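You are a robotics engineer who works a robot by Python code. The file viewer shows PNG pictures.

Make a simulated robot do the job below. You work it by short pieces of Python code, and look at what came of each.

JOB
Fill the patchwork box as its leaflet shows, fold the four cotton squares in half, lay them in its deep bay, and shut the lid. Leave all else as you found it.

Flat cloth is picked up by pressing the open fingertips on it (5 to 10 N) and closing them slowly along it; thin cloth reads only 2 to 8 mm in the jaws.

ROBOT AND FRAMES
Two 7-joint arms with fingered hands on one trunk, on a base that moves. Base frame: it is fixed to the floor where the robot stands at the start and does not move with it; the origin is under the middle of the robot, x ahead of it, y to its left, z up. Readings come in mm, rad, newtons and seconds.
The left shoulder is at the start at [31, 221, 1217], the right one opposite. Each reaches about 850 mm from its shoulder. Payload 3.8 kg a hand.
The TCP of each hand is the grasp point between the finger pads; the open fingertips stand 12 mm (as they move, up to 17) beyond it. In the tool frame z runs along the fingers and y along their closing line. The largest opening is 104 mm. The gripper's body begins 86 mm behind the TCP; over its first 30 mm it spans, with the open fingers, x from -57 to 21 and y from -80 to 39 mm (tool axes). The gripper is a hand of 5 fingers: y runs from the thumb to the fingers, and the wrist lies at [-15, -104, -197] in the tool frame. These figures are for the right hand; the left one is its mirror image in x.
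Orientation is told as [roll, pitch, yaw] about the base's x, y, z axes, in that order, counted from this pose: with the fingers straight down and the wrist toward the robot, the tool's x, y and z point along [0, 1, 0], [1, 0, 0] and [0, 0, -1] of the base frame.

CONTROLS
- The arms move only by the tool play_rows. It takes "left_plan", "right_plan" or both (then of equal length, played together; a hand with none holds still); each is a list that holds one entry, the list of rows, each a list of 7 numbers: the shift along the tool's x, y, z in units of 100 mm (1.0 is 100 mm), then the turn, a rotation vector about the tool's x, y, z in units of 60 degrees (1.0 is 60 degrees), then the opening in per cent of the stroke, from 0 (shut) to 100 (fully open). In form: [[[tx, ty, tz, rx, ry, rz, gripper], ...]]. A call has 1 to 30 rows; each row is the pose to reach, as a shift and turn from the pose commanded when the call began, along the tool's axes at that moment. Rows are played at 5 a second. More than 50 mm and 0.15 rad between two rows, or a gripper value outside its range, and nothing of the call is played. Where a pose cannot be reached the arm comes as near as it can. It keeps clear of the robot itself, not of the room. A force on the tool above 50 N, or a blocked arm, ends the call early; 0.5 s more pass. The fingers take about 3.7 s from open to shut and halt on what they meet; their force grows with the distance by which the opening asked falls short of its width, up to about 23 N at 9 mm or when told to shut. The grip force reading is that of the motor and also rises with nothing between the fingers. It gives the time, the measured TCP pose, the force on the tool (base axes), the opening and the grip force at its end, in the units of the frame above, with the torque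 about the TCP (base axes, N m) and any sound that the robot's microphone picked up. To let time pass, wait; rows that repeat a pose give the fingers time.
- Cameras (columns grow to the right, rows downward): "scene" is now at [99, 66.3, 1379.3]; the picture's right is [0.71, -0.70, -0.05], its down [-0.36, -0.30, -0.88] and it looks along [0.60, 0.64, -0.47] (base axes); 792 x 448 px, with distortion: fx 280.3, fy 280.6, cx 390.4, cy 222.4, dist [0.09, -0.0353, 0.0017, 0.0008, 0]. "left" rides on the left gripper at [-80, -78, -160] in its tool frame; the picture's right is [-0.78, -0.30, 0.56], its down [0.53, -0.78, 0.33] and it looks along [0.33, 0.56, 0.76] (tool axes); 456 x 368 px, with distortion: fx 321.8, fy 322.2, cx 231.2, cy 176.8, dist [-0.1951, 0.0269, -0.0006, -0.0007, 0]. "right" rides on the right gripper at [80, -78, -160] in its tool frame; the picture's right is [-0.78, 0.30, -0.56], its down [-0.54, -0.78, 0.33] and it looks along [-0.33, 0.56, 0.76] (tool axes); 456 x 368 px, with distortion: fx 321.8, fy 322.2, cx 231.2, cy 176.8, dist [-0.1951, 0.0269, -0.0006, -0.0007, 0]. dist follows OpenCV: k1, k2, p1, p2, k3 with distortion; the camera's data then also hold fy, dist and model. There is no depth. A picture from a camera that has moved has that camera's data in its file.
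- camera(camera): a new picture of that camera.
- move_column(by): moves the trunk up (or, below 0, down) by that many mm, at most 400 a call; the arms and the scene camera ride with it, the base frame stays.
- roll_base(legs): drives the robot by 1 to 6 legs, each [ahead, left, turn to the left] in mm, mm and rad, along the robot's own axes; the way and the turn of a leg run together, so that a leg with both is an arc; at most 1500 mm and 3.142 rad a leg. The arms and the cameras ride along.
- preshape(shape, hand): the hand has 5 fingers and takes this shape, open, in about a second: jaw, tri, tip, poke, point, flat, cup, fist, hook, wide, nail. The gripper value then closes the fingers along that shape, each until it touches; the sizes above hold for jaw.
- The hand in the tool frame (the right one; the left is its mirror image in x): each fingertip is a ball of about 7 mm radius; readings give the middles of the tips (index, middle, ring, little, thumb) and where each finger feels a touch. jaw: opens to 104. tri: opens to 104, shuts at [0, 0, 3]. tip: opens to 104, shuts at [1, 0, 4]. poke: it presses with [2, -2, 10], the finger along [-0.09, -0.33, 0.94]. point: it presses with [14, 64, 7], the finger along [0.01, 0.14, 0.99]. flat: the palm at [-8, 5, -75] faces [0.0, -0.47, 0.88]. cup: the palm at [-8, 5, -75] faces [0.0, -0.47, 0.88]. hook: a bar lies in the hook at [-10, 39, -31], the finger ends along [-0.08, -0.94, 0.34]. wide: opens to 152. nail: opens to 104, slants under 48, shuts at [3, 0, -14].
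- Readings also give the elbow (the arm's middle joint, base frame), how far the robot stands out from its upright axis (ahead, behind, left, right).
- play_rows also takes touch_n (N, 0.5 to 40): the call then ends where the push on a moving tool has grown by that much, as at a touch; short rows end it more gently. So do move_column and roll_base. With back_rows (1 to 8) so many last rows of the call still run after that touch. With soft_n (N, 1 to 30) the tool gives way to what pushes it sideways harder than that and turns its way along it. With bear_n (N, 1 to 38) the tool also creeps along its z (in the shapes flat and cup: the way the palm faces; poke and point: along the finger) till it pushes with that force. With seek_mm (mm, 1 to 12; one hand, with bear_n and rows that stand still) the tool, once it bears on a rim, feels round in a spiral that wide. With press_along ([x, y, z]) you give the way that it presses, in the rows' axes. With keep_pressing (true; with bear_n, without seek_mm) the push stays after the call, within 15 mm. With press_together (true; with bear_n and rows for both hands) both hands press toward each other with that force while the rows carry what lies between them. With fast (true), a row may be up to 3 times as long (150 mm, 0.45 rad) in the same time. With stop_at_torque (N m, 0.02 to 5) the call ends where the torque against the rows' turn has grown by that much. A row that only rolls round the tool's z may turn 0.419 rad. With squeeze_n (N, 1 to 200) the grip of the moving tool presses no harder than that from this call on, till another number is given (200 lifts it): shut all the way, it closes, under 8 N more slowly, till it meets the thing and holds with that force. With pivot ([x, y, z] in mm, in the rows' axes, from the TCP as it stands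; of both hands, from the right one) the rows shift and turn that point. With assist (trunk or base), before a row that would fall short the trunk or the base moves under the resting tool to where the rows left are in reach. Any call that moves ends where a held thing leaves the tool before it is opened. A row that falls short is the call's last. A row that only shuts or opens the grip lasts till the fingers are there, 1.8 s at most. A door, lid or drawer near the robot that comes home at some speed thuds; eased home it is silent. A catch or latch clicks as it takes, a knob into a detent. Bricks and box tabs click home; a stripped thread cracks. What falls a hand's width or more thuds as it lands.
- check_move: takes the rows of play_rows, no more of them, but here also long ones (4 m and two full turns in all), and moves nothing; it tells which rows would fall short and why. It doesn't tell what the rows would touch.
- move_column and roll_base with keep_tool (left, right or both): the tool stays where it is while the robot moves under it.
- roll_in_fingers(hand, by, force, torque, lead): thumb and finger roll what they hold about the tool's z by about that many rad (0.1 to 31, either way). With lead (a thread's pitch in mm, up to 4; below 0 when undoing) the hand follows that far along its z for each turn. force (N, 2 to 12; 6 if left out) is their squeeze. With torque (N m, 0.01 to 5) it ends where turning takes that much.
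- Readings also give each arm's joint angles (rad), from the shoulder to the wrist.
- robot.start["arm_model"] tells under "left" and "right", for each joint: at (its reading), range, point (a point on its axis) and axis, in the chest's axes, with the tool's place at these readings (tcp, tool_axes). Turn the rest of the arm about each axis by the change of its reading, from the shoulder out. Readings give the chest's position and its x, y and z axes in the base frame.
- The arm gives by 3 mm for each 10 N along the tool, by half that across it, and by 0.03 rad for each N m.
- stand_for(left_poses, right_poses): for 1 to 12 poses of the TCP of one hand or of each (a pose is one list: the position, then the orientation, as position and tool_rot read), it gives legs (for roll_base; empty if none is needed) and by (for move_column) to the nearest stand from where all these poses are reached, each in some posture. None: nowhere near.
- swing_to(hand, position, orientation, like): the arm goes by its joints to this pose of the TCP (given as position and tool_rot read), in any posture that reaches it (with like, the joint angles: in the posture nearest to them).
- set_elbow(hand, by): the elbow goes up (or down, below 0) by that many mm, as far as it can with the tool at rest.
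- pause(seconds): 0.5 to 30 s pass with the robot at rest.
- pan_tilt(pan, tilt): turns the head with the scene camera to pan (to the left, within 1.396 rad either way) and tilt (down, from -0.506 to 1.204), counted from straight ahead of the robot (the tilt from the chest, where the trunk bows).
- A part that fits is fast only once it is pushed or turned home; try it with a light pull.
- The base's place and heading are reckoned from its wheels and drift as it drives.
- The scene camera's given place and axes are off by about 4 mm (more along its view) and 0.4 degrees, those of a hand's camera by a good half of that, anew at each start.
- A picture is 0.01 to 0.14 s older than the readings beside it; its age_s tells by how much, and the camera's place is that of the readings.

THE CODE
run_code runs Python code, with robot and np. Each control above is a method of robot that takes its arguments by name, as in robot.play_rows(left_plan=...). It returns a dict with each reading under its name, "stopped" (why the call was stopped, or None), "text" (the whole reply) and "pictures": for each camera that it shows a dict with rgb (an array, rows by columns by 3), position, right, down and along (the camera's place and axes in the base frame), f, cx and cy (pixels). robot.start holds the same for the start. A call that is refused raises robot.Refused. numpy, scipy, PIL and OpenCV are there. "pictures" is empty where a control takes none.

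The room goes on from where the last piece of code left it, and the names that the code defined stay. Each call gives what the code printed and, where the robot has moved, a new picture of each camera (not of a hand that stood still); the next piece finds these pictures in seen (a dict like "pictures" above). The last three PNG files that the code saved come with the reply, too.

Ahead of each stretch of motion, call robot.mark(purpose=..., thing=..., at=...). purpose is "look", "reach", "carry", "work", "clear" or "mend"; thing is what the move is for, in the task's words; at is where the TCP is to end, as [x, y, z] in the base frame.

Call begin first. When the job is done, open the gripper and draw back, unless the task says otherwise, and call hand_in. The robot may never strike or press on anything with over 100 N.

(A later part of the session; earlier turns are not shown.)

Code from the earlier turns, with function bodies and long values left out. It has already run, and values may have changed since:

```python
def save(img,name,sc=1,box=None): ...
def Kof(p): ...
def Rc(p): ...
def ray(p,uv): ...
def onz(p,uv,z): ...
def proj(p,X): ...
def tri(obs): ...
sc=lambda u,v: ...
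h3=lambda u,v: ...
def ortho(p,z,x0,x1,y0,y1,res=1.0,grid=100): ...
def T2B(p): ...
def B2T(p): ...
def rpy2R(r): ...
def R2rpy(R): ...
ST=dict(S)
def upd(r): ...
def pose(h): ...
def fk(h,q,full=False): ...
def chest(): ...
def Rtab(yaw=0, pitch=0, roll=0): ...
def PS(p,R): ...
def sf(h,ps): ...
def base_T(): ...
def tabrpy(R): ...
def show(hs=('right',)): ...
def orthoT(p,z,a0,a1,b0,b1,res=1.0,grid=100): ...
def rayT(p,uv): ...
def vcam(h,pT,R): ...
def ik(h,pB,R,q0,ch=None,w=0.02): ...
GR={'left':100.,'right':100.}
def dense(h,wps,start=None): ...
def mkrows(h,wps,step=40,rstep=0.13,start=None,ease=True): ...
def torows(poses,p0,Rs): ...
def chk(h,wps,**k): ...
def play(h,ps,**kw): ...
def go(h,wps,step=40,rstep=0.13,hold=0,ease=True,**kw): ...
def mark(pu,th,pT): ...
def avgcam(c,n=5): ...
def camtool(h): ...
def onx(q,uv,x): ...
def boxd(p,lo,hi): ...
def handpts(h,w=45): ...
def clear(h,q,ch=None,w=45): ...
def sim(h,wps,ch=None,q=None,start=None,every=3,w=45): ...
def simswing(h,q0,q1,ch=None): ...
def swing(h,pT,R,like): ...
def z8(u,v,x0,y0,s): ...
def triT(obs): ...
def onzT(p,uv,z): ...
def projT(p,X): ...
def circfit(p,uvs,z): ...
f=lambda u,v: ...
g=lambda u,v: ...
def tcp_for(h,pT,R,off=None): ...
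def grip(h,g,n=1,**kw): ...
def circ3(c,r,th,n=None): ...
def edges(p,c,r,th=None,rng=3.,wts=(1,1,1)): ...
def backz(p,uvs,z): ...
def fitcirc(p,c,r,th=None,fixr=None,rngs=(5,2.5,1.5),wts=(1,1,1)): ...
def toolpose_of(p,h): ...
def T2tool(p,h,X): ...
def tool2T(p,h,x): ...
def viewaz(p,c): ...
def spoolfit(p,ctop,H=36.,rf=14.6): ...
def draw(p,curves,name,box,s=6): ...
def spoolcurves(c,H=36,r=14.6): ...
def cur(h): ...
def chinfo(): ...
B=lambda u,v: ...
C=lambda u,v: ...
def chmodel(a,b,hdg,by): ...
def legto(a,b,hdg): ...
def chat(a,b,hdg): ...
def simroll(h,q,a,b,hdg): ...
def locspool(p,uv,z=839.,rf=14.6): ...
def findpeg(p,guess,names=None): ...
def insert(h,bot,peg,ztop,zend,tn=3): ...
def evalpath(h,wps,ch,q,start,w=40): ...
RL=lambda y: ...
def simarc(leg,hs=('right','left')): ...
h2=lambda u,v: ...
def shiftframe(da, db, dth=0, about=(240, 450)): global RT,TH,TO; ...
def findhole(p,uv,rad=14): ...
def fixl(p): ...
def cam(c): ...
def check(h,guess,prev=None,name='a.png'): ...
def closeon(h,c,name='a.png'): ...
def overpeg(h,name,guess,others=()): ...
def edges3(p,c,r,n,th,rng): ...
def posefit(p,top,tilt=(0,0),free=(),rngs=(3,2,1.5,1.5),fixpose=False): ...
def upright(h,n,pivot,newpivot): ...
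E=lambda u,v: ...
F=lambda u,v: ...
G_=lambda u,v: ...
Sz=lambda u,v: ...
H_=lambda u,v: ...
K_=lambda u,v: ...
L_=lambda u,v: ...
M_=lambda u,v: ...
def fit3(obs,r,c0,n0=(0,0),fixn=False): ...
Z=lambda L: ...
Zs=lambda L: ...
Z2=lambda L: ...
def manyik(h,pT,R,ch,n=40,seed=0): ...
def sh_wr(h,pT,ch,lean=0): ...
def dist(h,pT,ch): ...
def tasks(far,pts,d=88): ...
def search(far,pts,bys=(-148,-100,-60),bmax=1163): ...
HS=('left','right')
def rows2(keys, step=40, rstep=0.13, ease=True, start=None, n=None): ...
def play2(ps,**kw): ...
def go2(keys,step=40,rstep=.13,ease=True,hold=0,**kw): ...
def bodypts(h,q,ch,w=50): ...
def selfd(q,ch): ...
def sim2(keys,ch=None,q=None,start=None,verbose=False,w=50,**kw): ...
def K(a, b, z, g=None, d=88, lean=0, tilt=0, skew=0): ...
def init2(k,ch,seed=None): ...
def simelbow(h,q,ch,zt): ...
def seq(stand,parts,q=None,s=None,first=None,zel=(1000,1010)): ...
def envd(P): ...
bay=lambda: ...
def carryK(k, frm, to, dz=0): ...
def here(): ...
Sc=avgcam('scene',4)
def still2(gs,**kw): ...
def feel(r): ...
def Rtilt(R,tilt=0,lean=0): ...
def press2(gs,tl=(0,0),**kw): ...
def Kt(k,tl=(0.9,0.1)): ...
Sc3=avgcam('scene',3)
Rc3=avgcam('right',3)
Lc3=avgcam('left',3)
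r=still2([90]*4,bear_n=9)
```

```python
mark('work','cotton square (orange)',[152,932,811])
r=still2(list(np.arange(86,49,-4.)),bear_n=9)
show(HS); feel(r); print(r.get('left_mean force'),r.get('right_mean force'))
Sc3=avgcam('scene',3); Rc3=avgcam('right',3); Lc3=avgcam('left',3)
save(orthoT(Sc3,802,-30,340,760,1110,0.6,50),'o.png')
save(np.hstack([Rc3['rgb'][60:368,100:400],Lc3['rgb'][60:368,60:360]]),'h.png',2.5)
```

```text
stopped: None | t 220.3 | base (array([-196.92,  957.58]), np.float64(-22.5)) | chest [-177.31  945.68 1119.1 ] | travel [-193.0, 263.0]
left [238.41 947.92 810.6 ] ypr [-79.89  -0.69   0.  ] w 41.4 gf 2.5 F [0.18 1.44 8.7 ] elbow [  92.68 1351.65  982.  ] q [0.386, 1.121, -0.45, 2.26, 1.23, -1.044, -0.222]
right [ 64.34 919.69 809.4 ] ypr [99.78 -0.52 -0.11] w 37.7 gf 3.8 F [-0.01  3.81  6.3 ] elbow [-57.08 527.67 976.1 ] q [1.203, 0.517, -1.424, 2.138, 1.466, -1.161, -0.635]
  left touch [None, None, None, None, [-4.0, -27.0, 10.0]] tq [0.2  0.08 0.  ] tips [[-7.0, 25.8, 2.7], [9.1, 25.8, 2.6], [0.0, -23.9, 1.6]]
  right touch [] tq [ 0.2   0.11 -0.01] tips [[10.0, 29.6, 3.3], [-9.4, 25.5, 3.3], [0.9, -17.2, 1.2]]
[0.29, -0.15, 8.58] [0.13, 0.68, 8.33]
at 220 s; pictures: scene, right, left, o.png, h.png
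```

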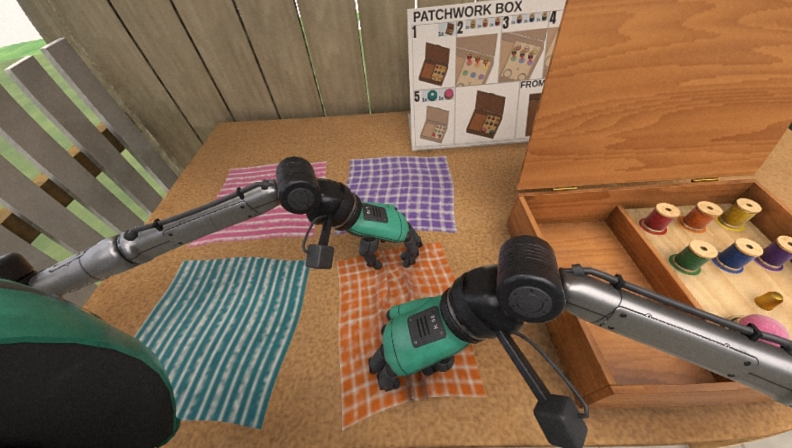

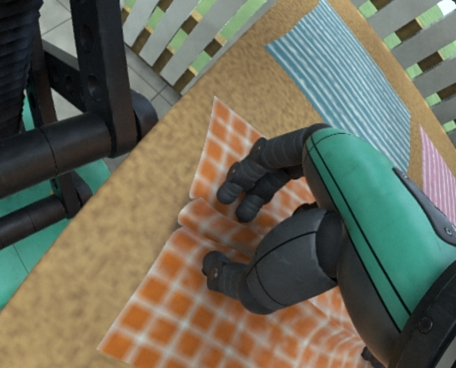

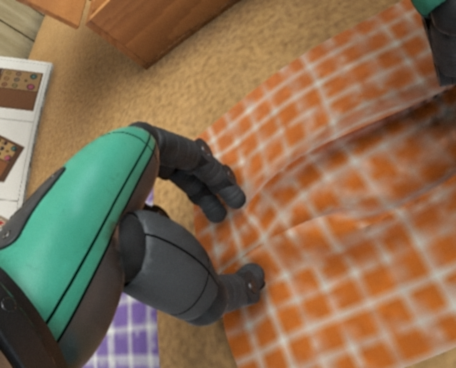

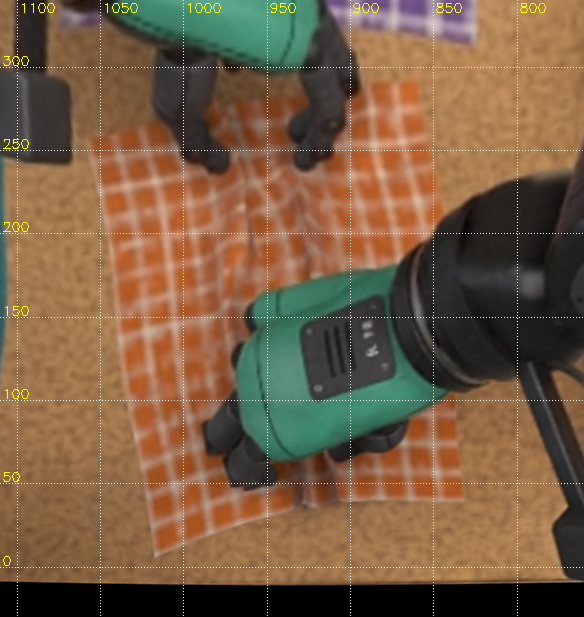

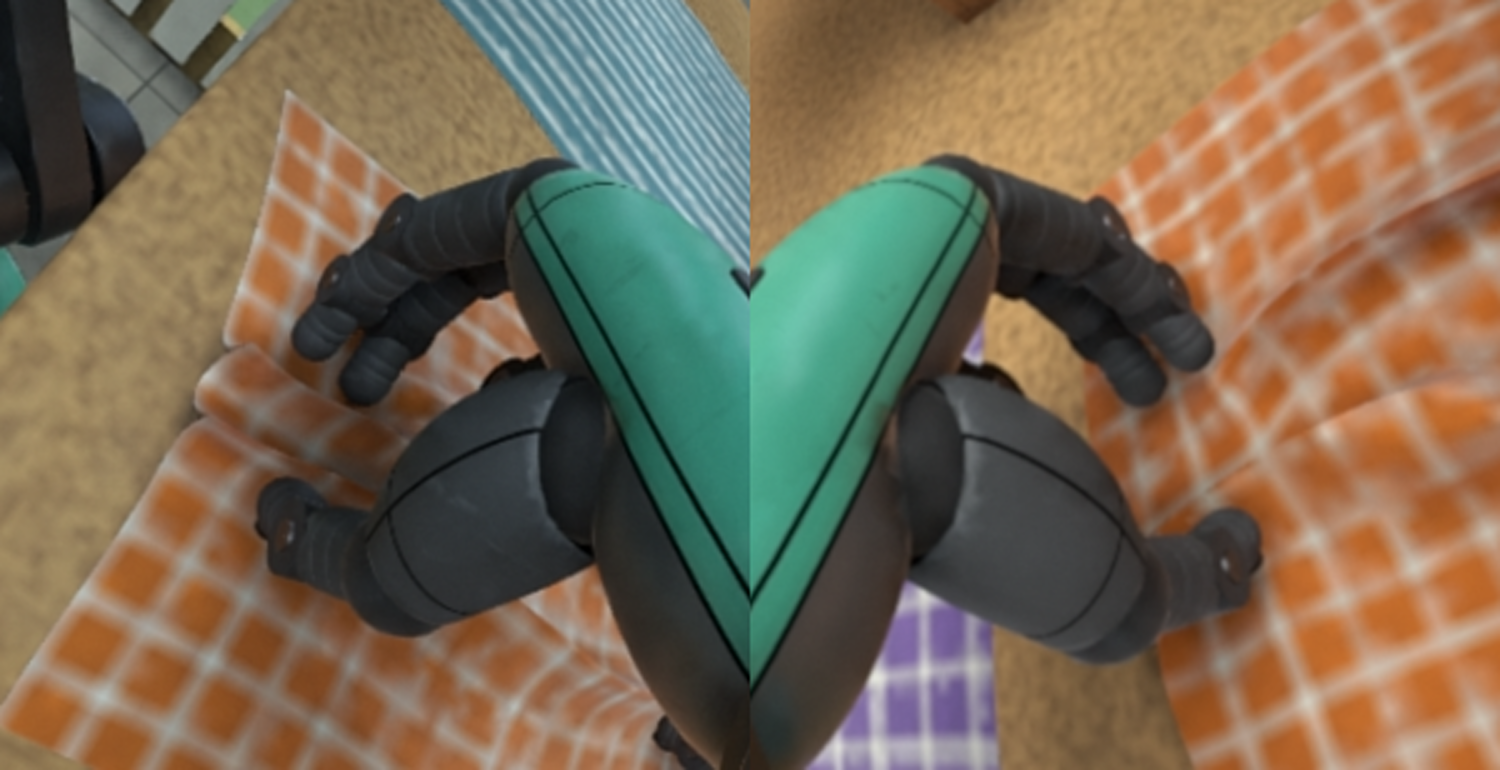

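```python
r=still2([30,22,14,0,0],bear_n=8)
show(HS); feel(r); print(r.get('left_mean force'),r.get('right_mean force'))
Sc3=avgcam('scene',3); Rc3=avgcam('right',3); Lc3=avgcam('left',3)
save(orthoT(Sc3,802,-30,340,760,1110,0.6,50),'o.png')
save(np.hstack([Rc3['rgb'][60:368,100:400],Lc3['rgb'][60:368,60:360]]),'h.png',2.5)
```

```text
stopped: None | t 222.8 | base (array([-196.86,  957.45]), np.float64(-22.5)) | chest [-177.09  945.69 1119.1 ] | travel [-193.0, 263.0]
left [239.48 947.36 810.  ] ypr [-79.89  -1.09  -0.11] w 9.0 gf 22.9 F [1.5  0.45 9.8 ] elbow [  92.68 1351.65  982.  ] q [0.382, 1.121, -0.449, 2.258, 1.232, -1.035, -0.227]
right [ 65.78 918.97 810.  ] ypr [99.61 -0.29 -0.17] w 7.6 gf 22.9 F [2.41 3.11 8.3 ] elbow [-56.25 527.32 976.  ] q [1.204, 0.517, -1.424, 2.138, 1.464, -1.162, -0.632]
  left touch [] tq [-0.04  0.08  0.03] tips [[-9.1, 9.3, 2.4], [10.2, 7.1, 1.9], [-2.8, -3.0, 0.0]]
  right touch [] tq [ 0.04  0.04 -0.03] tips [[9.0, 10.7, 3.6], [-8.4, 9.6, 3.2], [2.2, -2.8, -0.1]]
[1.51, -1.22, 7.71] [-0.46, 3.1, 7.94]
at 223 s; pictures: scene, right, left, o.png, h.png
```

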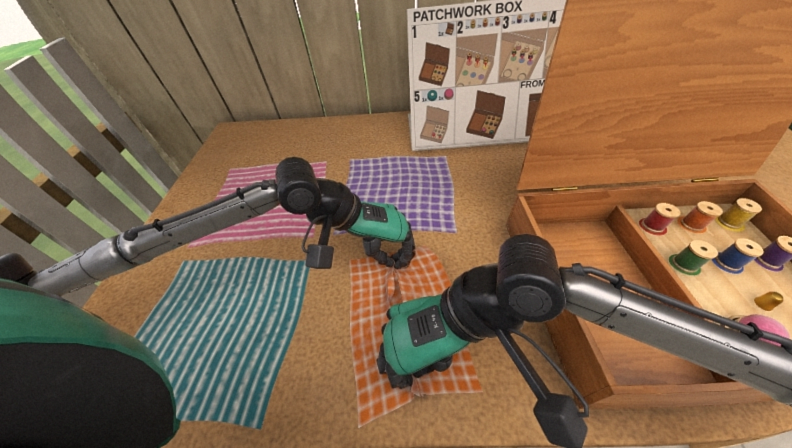

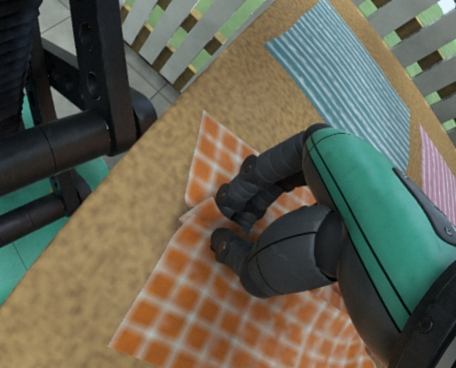

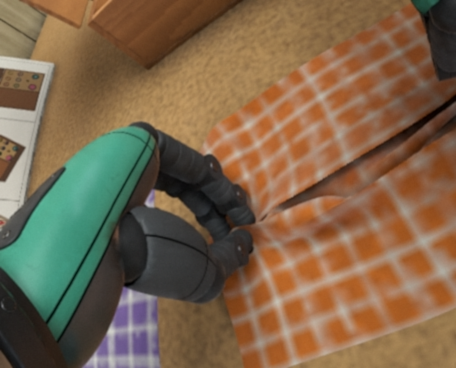

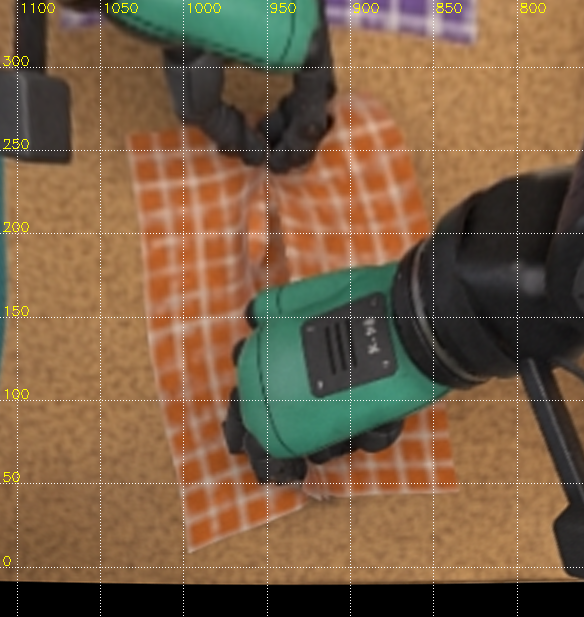

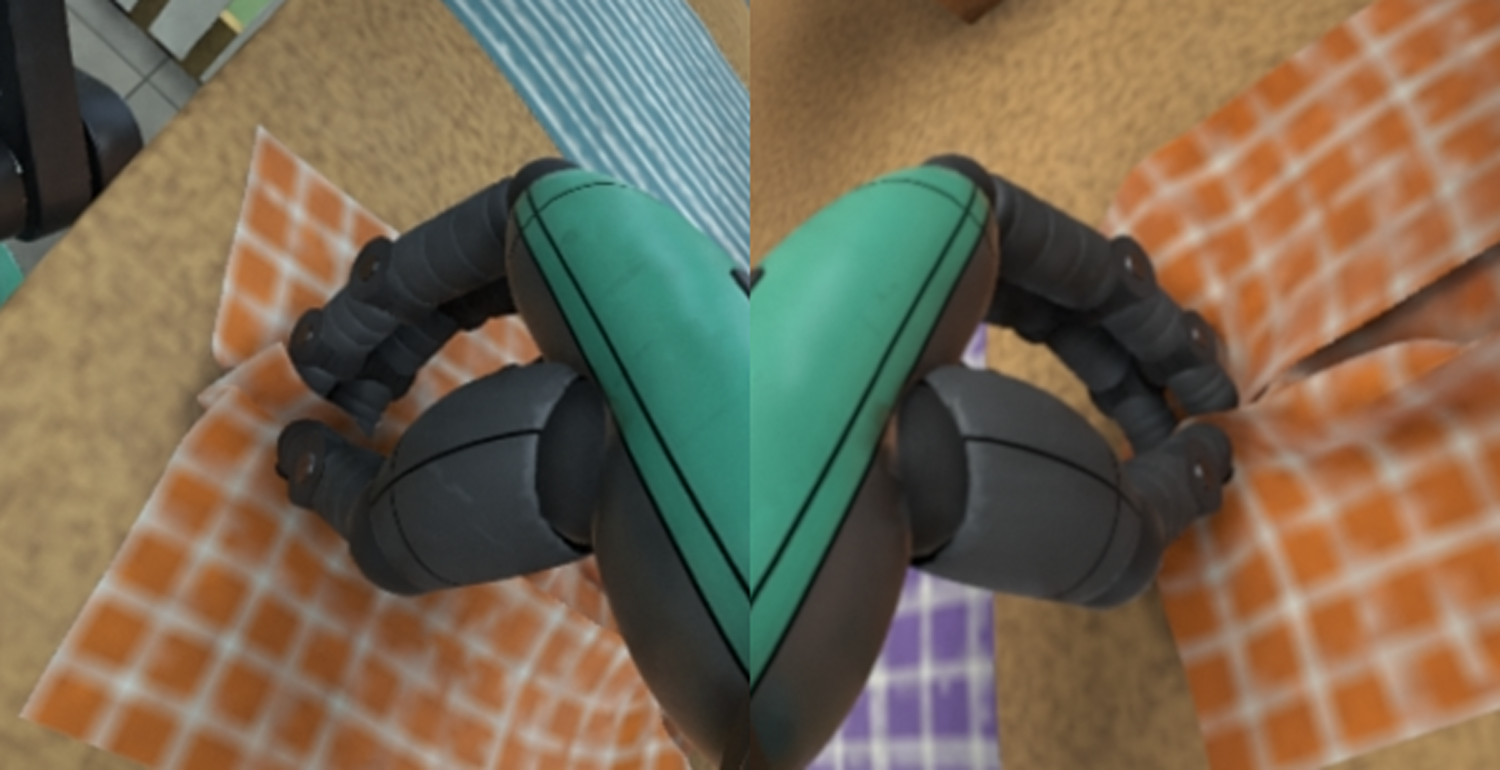

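```python
ST.pop('left_touch',None); ST.pop('right_touch',None)
mark('work','cotton square (orange)',[152,932,945])
r=go2([K(152,932,830,0,skew=10,d=88),K(152,932,880,0,skew=7,d=88),K(152,932,945,0,skew=0,d=88)],step=18)
show(HS); feel(r)
Sc3=avgcam('scene',3); Rc3=avgcam('right',3); Lc3=avgcam('left',3)
save(Sc3['rgb'],'s.png',4,(280,170,560,448))
save(np.hstack([Rc3['rgb'],Lc3['rgb']]),'h.png',1.7)
```

```text
stopped: None | t 225.4 | base (array([-196.86,  957.45]), np.float64(-22.5)) | chest [-176.42  944.97 1118.8 ] | travel [-193.0, 263.0]
left [239.23 931.93 940.3 ] ypr [-89.81   0.63  -0.06] w 0.0 gf 23.3 F [-0.22 -0.01 -0.1 ] elbow [ 146.93 1307.99  991.  ] q [0.806, 0.995, -0.426, 2.236, 1.511, -1.445, -0.237]
right [ 63.69 930.94 941.3 ] ypr [90.22  0.52  0.29] w 1.3 gf 23.2 F [ 0.68 -0.18  0.1 ] elbow [ -19.02  533.13 1032.1 ] q [1.422, 0.44, -1.218, 2.25, 1.604, -1.293, -0.223]
  left touch [] tq [-0.03  0.01  0.02] tips [[-10.2, 10.9, 4.6], [9.6, 1.5, 1.4], [-3.2, -0.3, 0.4]]
  right touch [] tq [0.   0.05 0.02] tips [[11.6, 9.5, 4.4], [-11.3, 3.3, 2.0], [3.3, -1.0, 0.6]]
at 226 s; pictures: scene, right, left, s.png, h.png
```

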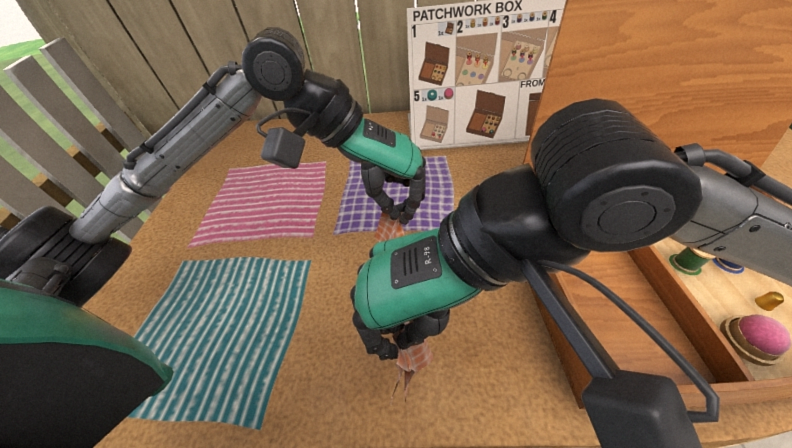

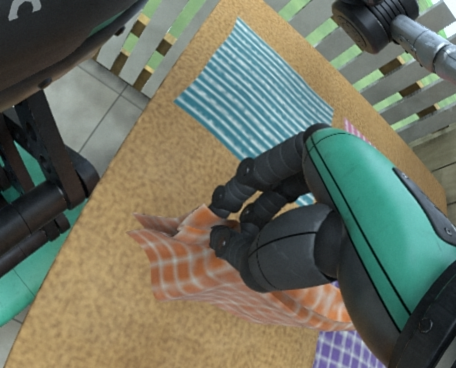

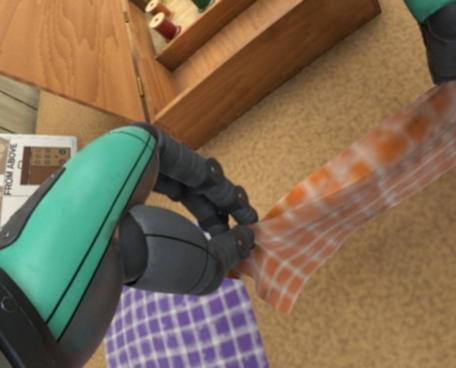

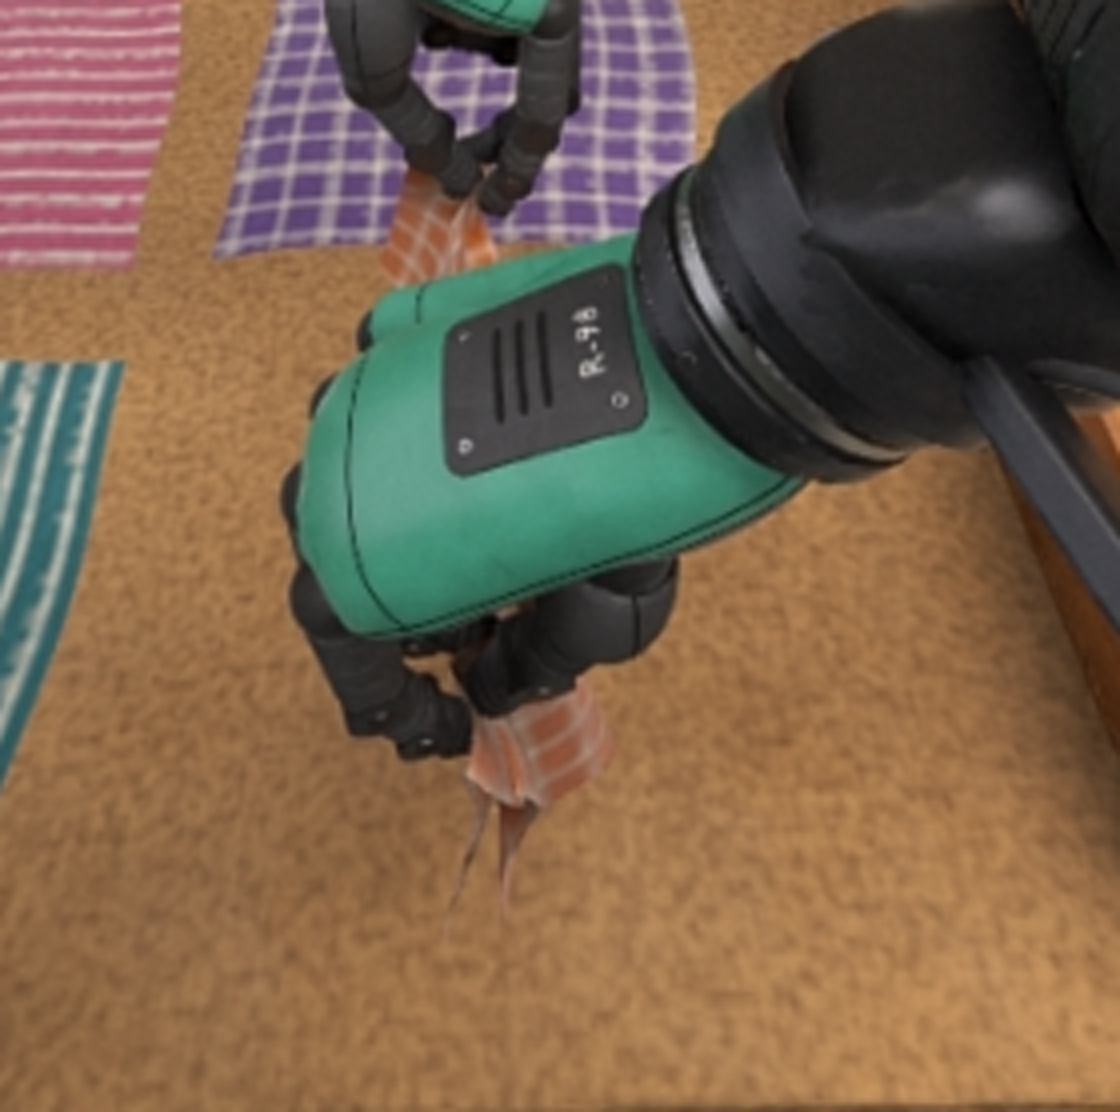

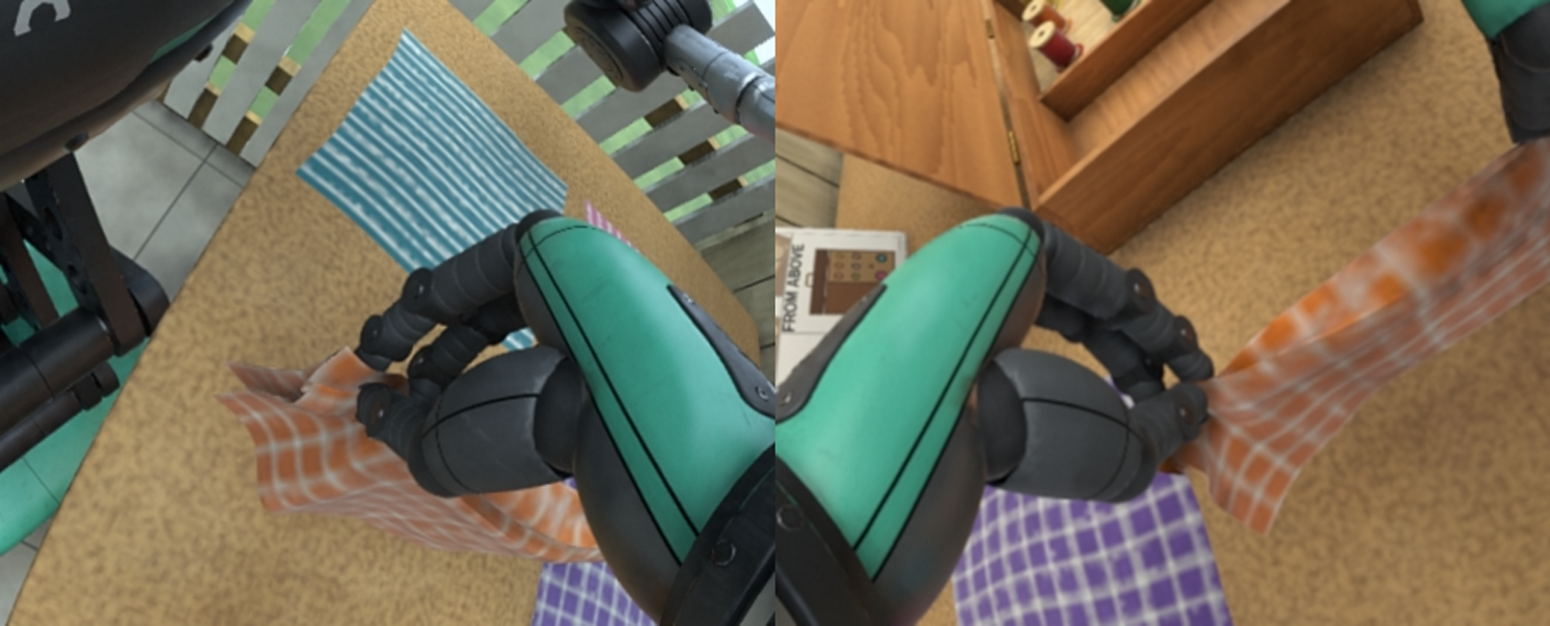

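```python
Rc3=avgcam('right',8); Lc3=avgcam('left',8)
save(Rc3['rgb'],'r.png',5,(110,180,380,345))
save(Lc3['rgb'],'l.png',4,(200,60,456,330))
for s_,r_ in (((445,940),(232,362)),((506,918),(218,397))):
    print(triT([(Sc3,z8(*s_,280,170,4)),(Rc3,z8(*r_,0,0,1.7))]))
```

```text
(array([ 25.02, 952.02, 846.37]), [0.5, 0.5])
(array([ 28.97, 933.93, 843.9 ]), [1.1, 1.1])
at 226 s; pictures: r.png, l.png
```

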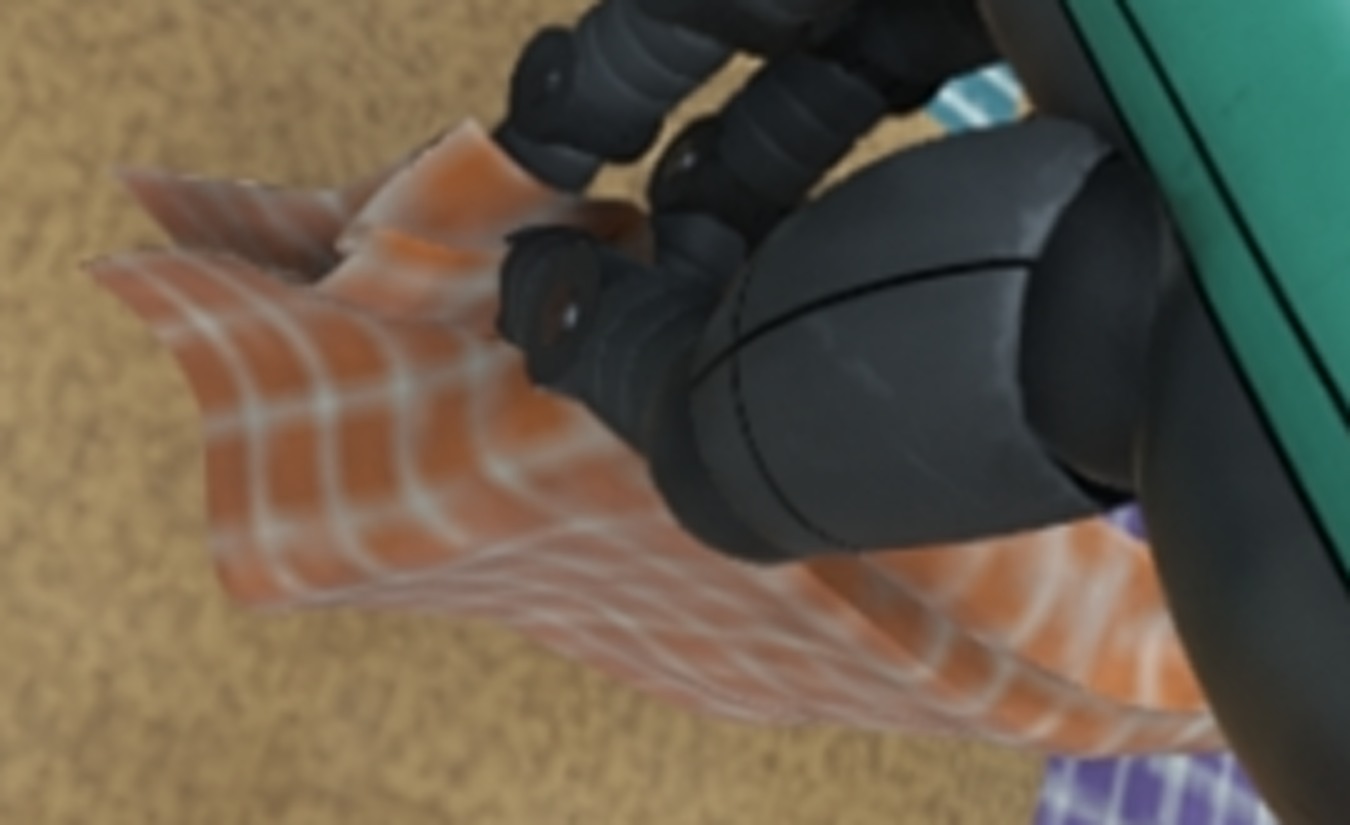

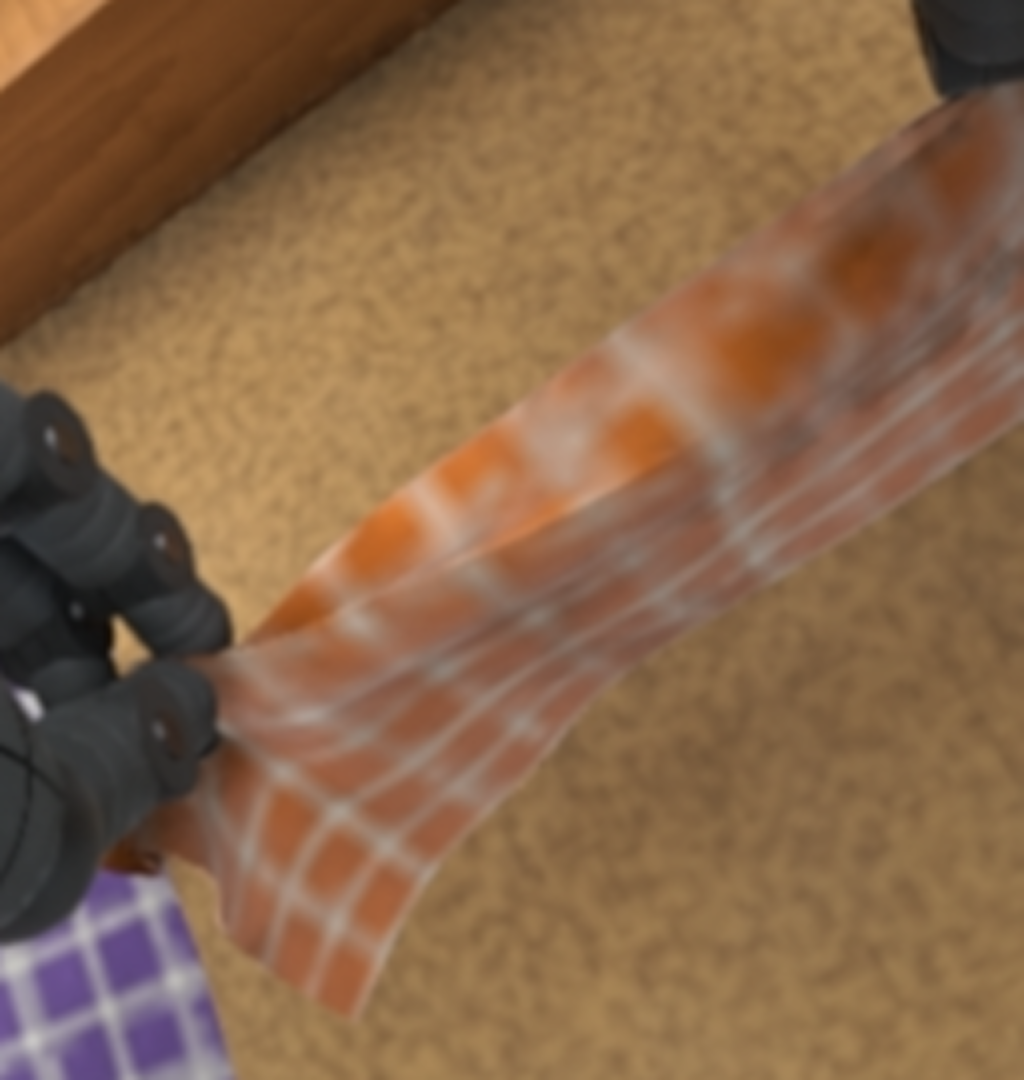

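```python
mark('work','cotton square (orange)',[152,818,819])
r=go2([K(152,927,908,0),K(152,878,855,0),K(152,832,822,0),K(152,818,819,0)],step=16)
show(HS)
Sc4=avgcam('scene',3); Rc4=avgcam('right',3); Lc4=avgcam('left',3)
save(orthoT(Sc4,804,-30,340,700,1050,0.6,50),'o.png')
save(np.hstack([Rc4['rgb'],Lc4['rgb']]),'h.png',1.7)
```

```text
stopped: None | t 229.2 | base (array([-196.96,  957.49]), np.float64(-22.5)) | chest [-176.47  945.1  1118.8 ] | travel [-193.0, 263.0]
left [239.86 816.72 819.4 ] ypr [-90.21  -0.4   -0.11] w 0.0 gf 22.8 F [-0.78  0.22  0.3 ] elbow [ 151.34 1221.38  922.9 ] q [0.792, 0.646, -0.763, 1.991, 1.091, -1.281, -0.257]
right [ 64.37 817.88 818.2 ] ypr [90.1  -0.17 -0.06] w 1.3 gf 22.8 F [1.1  0.29 0.6 ] elbow [-140.31  467.5   999.9 ] q [1.152, 0.876, -1.295, 2.262, 1.567, -1.143, -0.724]
at 229 s; pictures: scene, right, left, o.png, h.png
```

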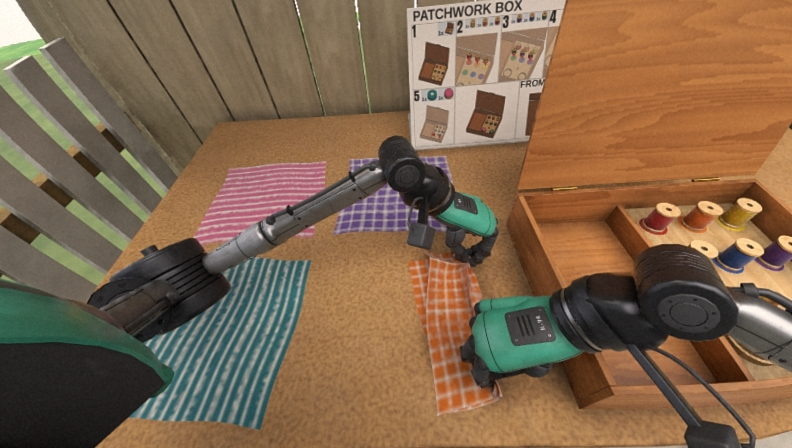

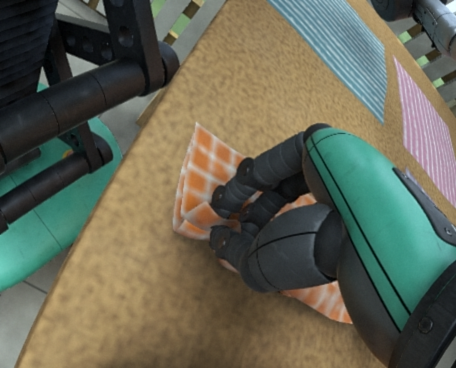

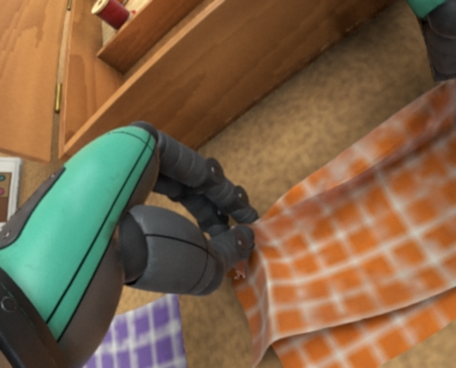

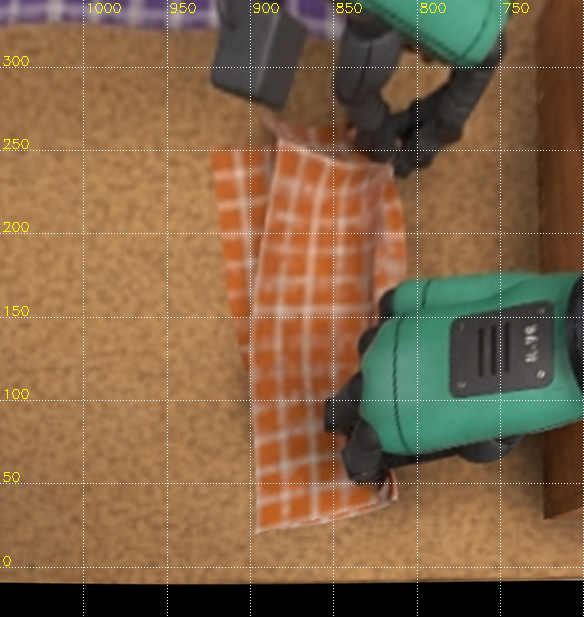

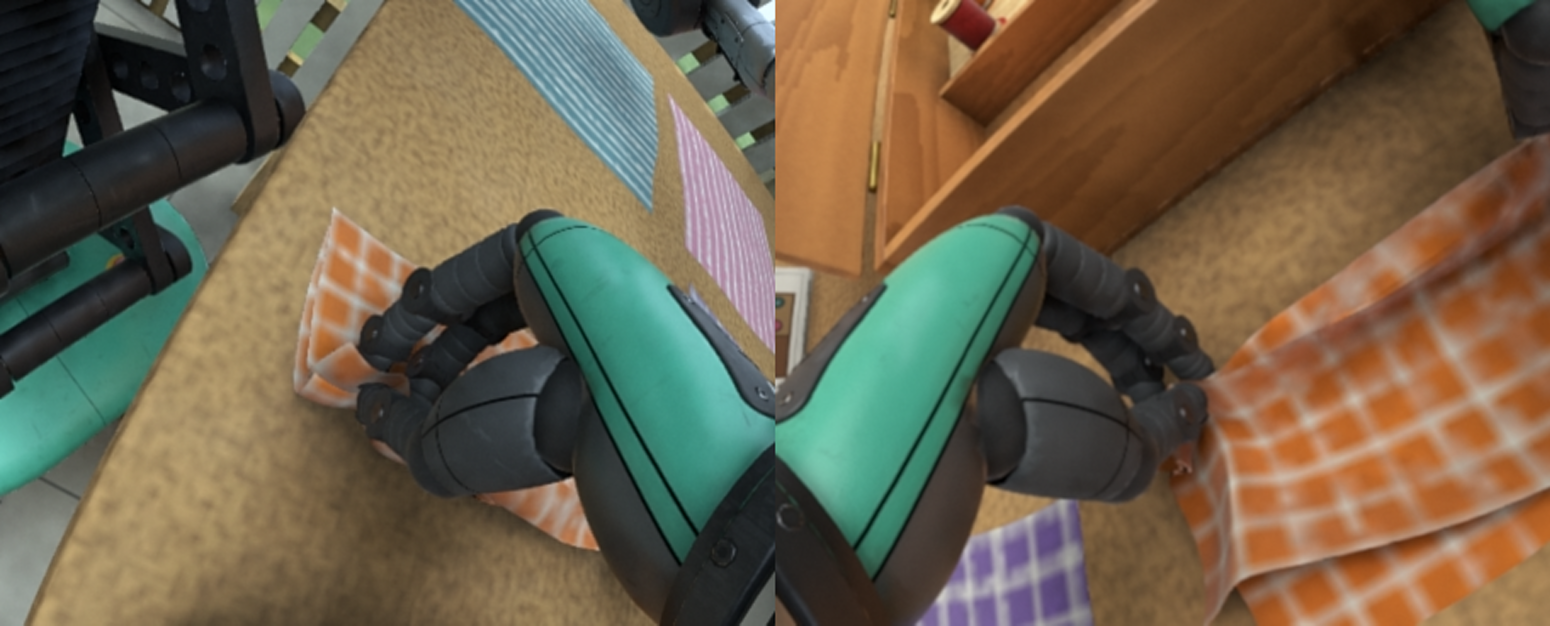

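```python
mark('clear','cotton square (orange)',[152,830,880])
r=go2([K(152,818,820,25)],hold=1)
r=go2([K(152,818,835,40),K(152,835,885,60)],step=25)
show(HS)
Sc4=avgcam('scene',3); Rc4=avgcam('right',3); Lc4=avgcam('left',3)
save(orthoT(Sc4,804,-30,340,700,1050,0.6,50),'o.png')
save(np.hstack([Rc4['rgb'],Lc4['rgb']]),'h.png',1.7)
```

```text
stopped: None | t 231.3 | base (array([-196.86,  957.45]), np.float64(-22.5)) | chest [-176.27  944.8  1118.4 ] | travel [-193.0, 263.0]
left [239.84 835.09 884.4 ] ypr [-89.63   0.23  -0.  ] w 60.1 gf 0.1 F [ 0.09 -0.04  0.  ] elbow [ 167.4  1225.43  944.  ] q [0.881, 0.681, -0.681, 2.077, 1.194, -1.417, -0.178]
right [ 63.49 835.53 885.5 ] ypr [89.7   0.52 -0.11] w 62.4 gf 0.1 F [ 0.29 -0.34  0.5 ] elbow [-110.98  470.05 1022.1 ] q [1.293, 0.812, -1.225, 2.321, 1.662, -1.229, -0.552]
at 231 s; pictures: scene, right, left, o.png, h.png
```

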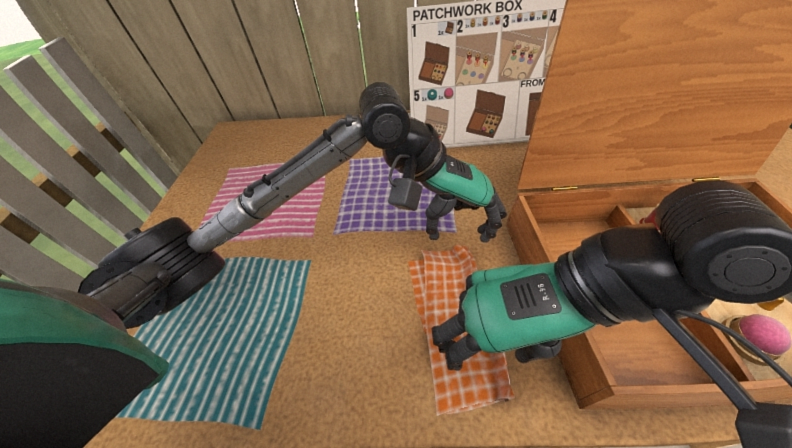

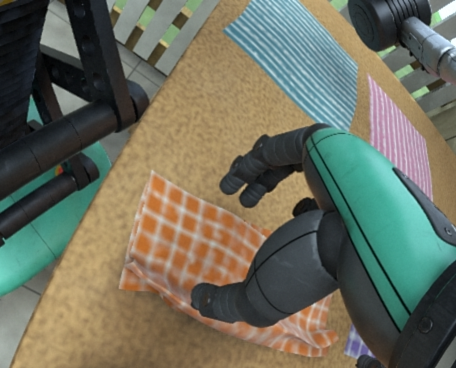

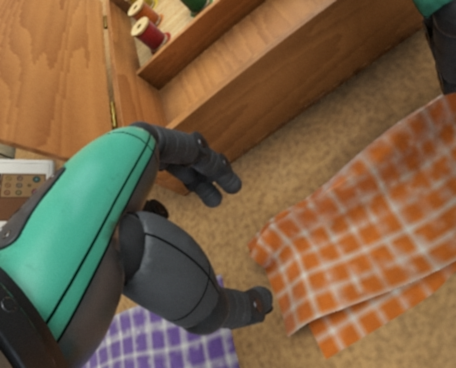

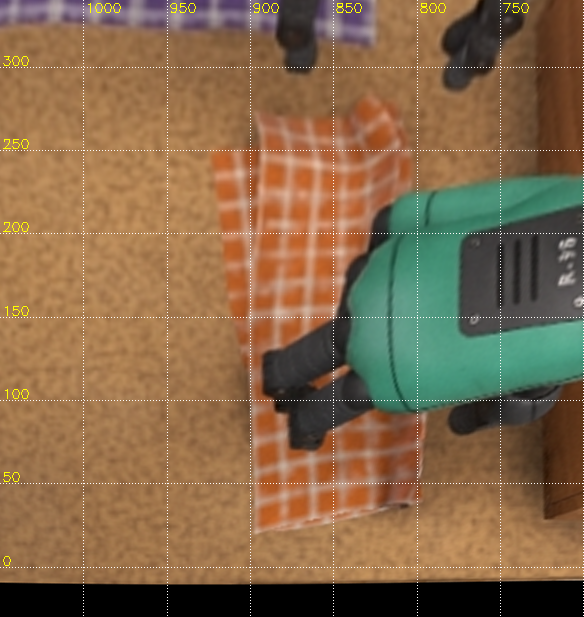

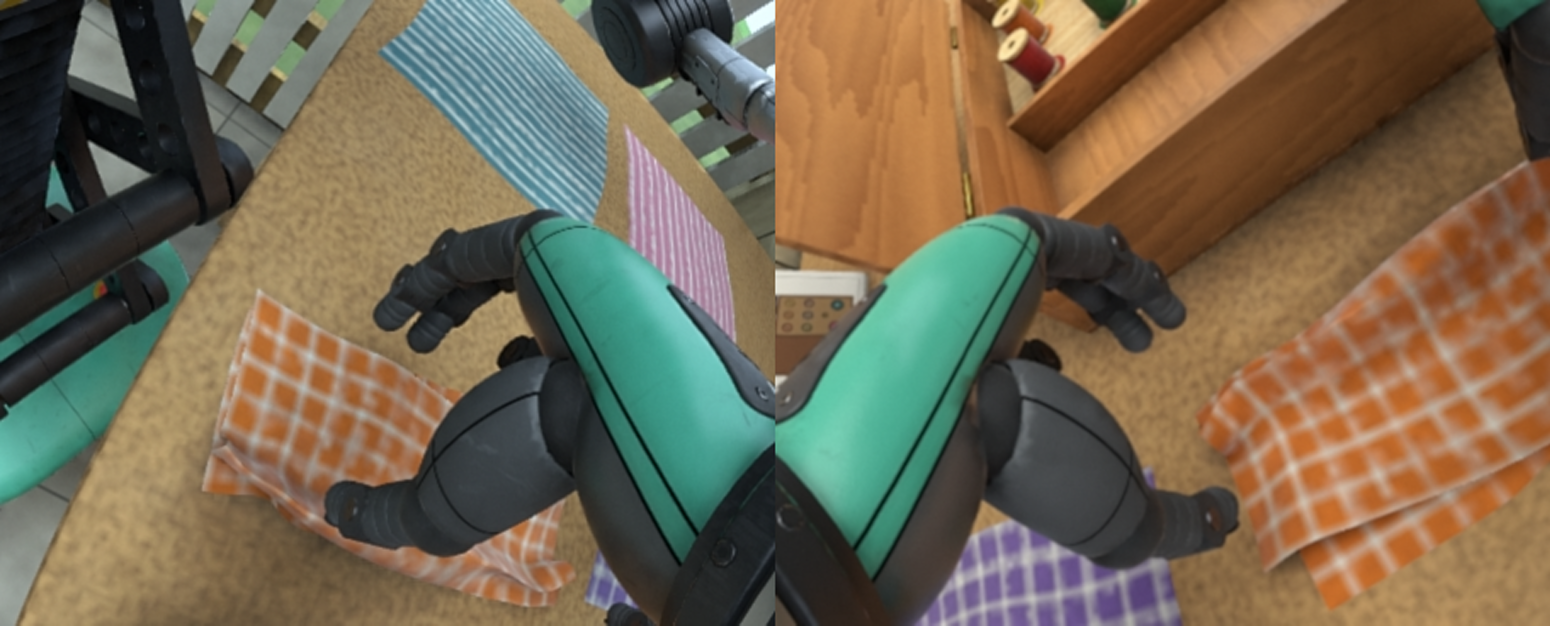

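```python
Sc4=avgcam('scene',8); Rc4=avgcam('right',8); Lc4=avgcam('left',8)
save(Lc4['rgb'],'l.png',5,(230,150,456,368))
save(Rc4['rgb'],'r.png',5,(100,160,360,368))
save(Sc4['rgb'],'s.png',9,(395,235,505,325))
```

```text
at 231 s; pictures: l.png, r.png, s.png
```

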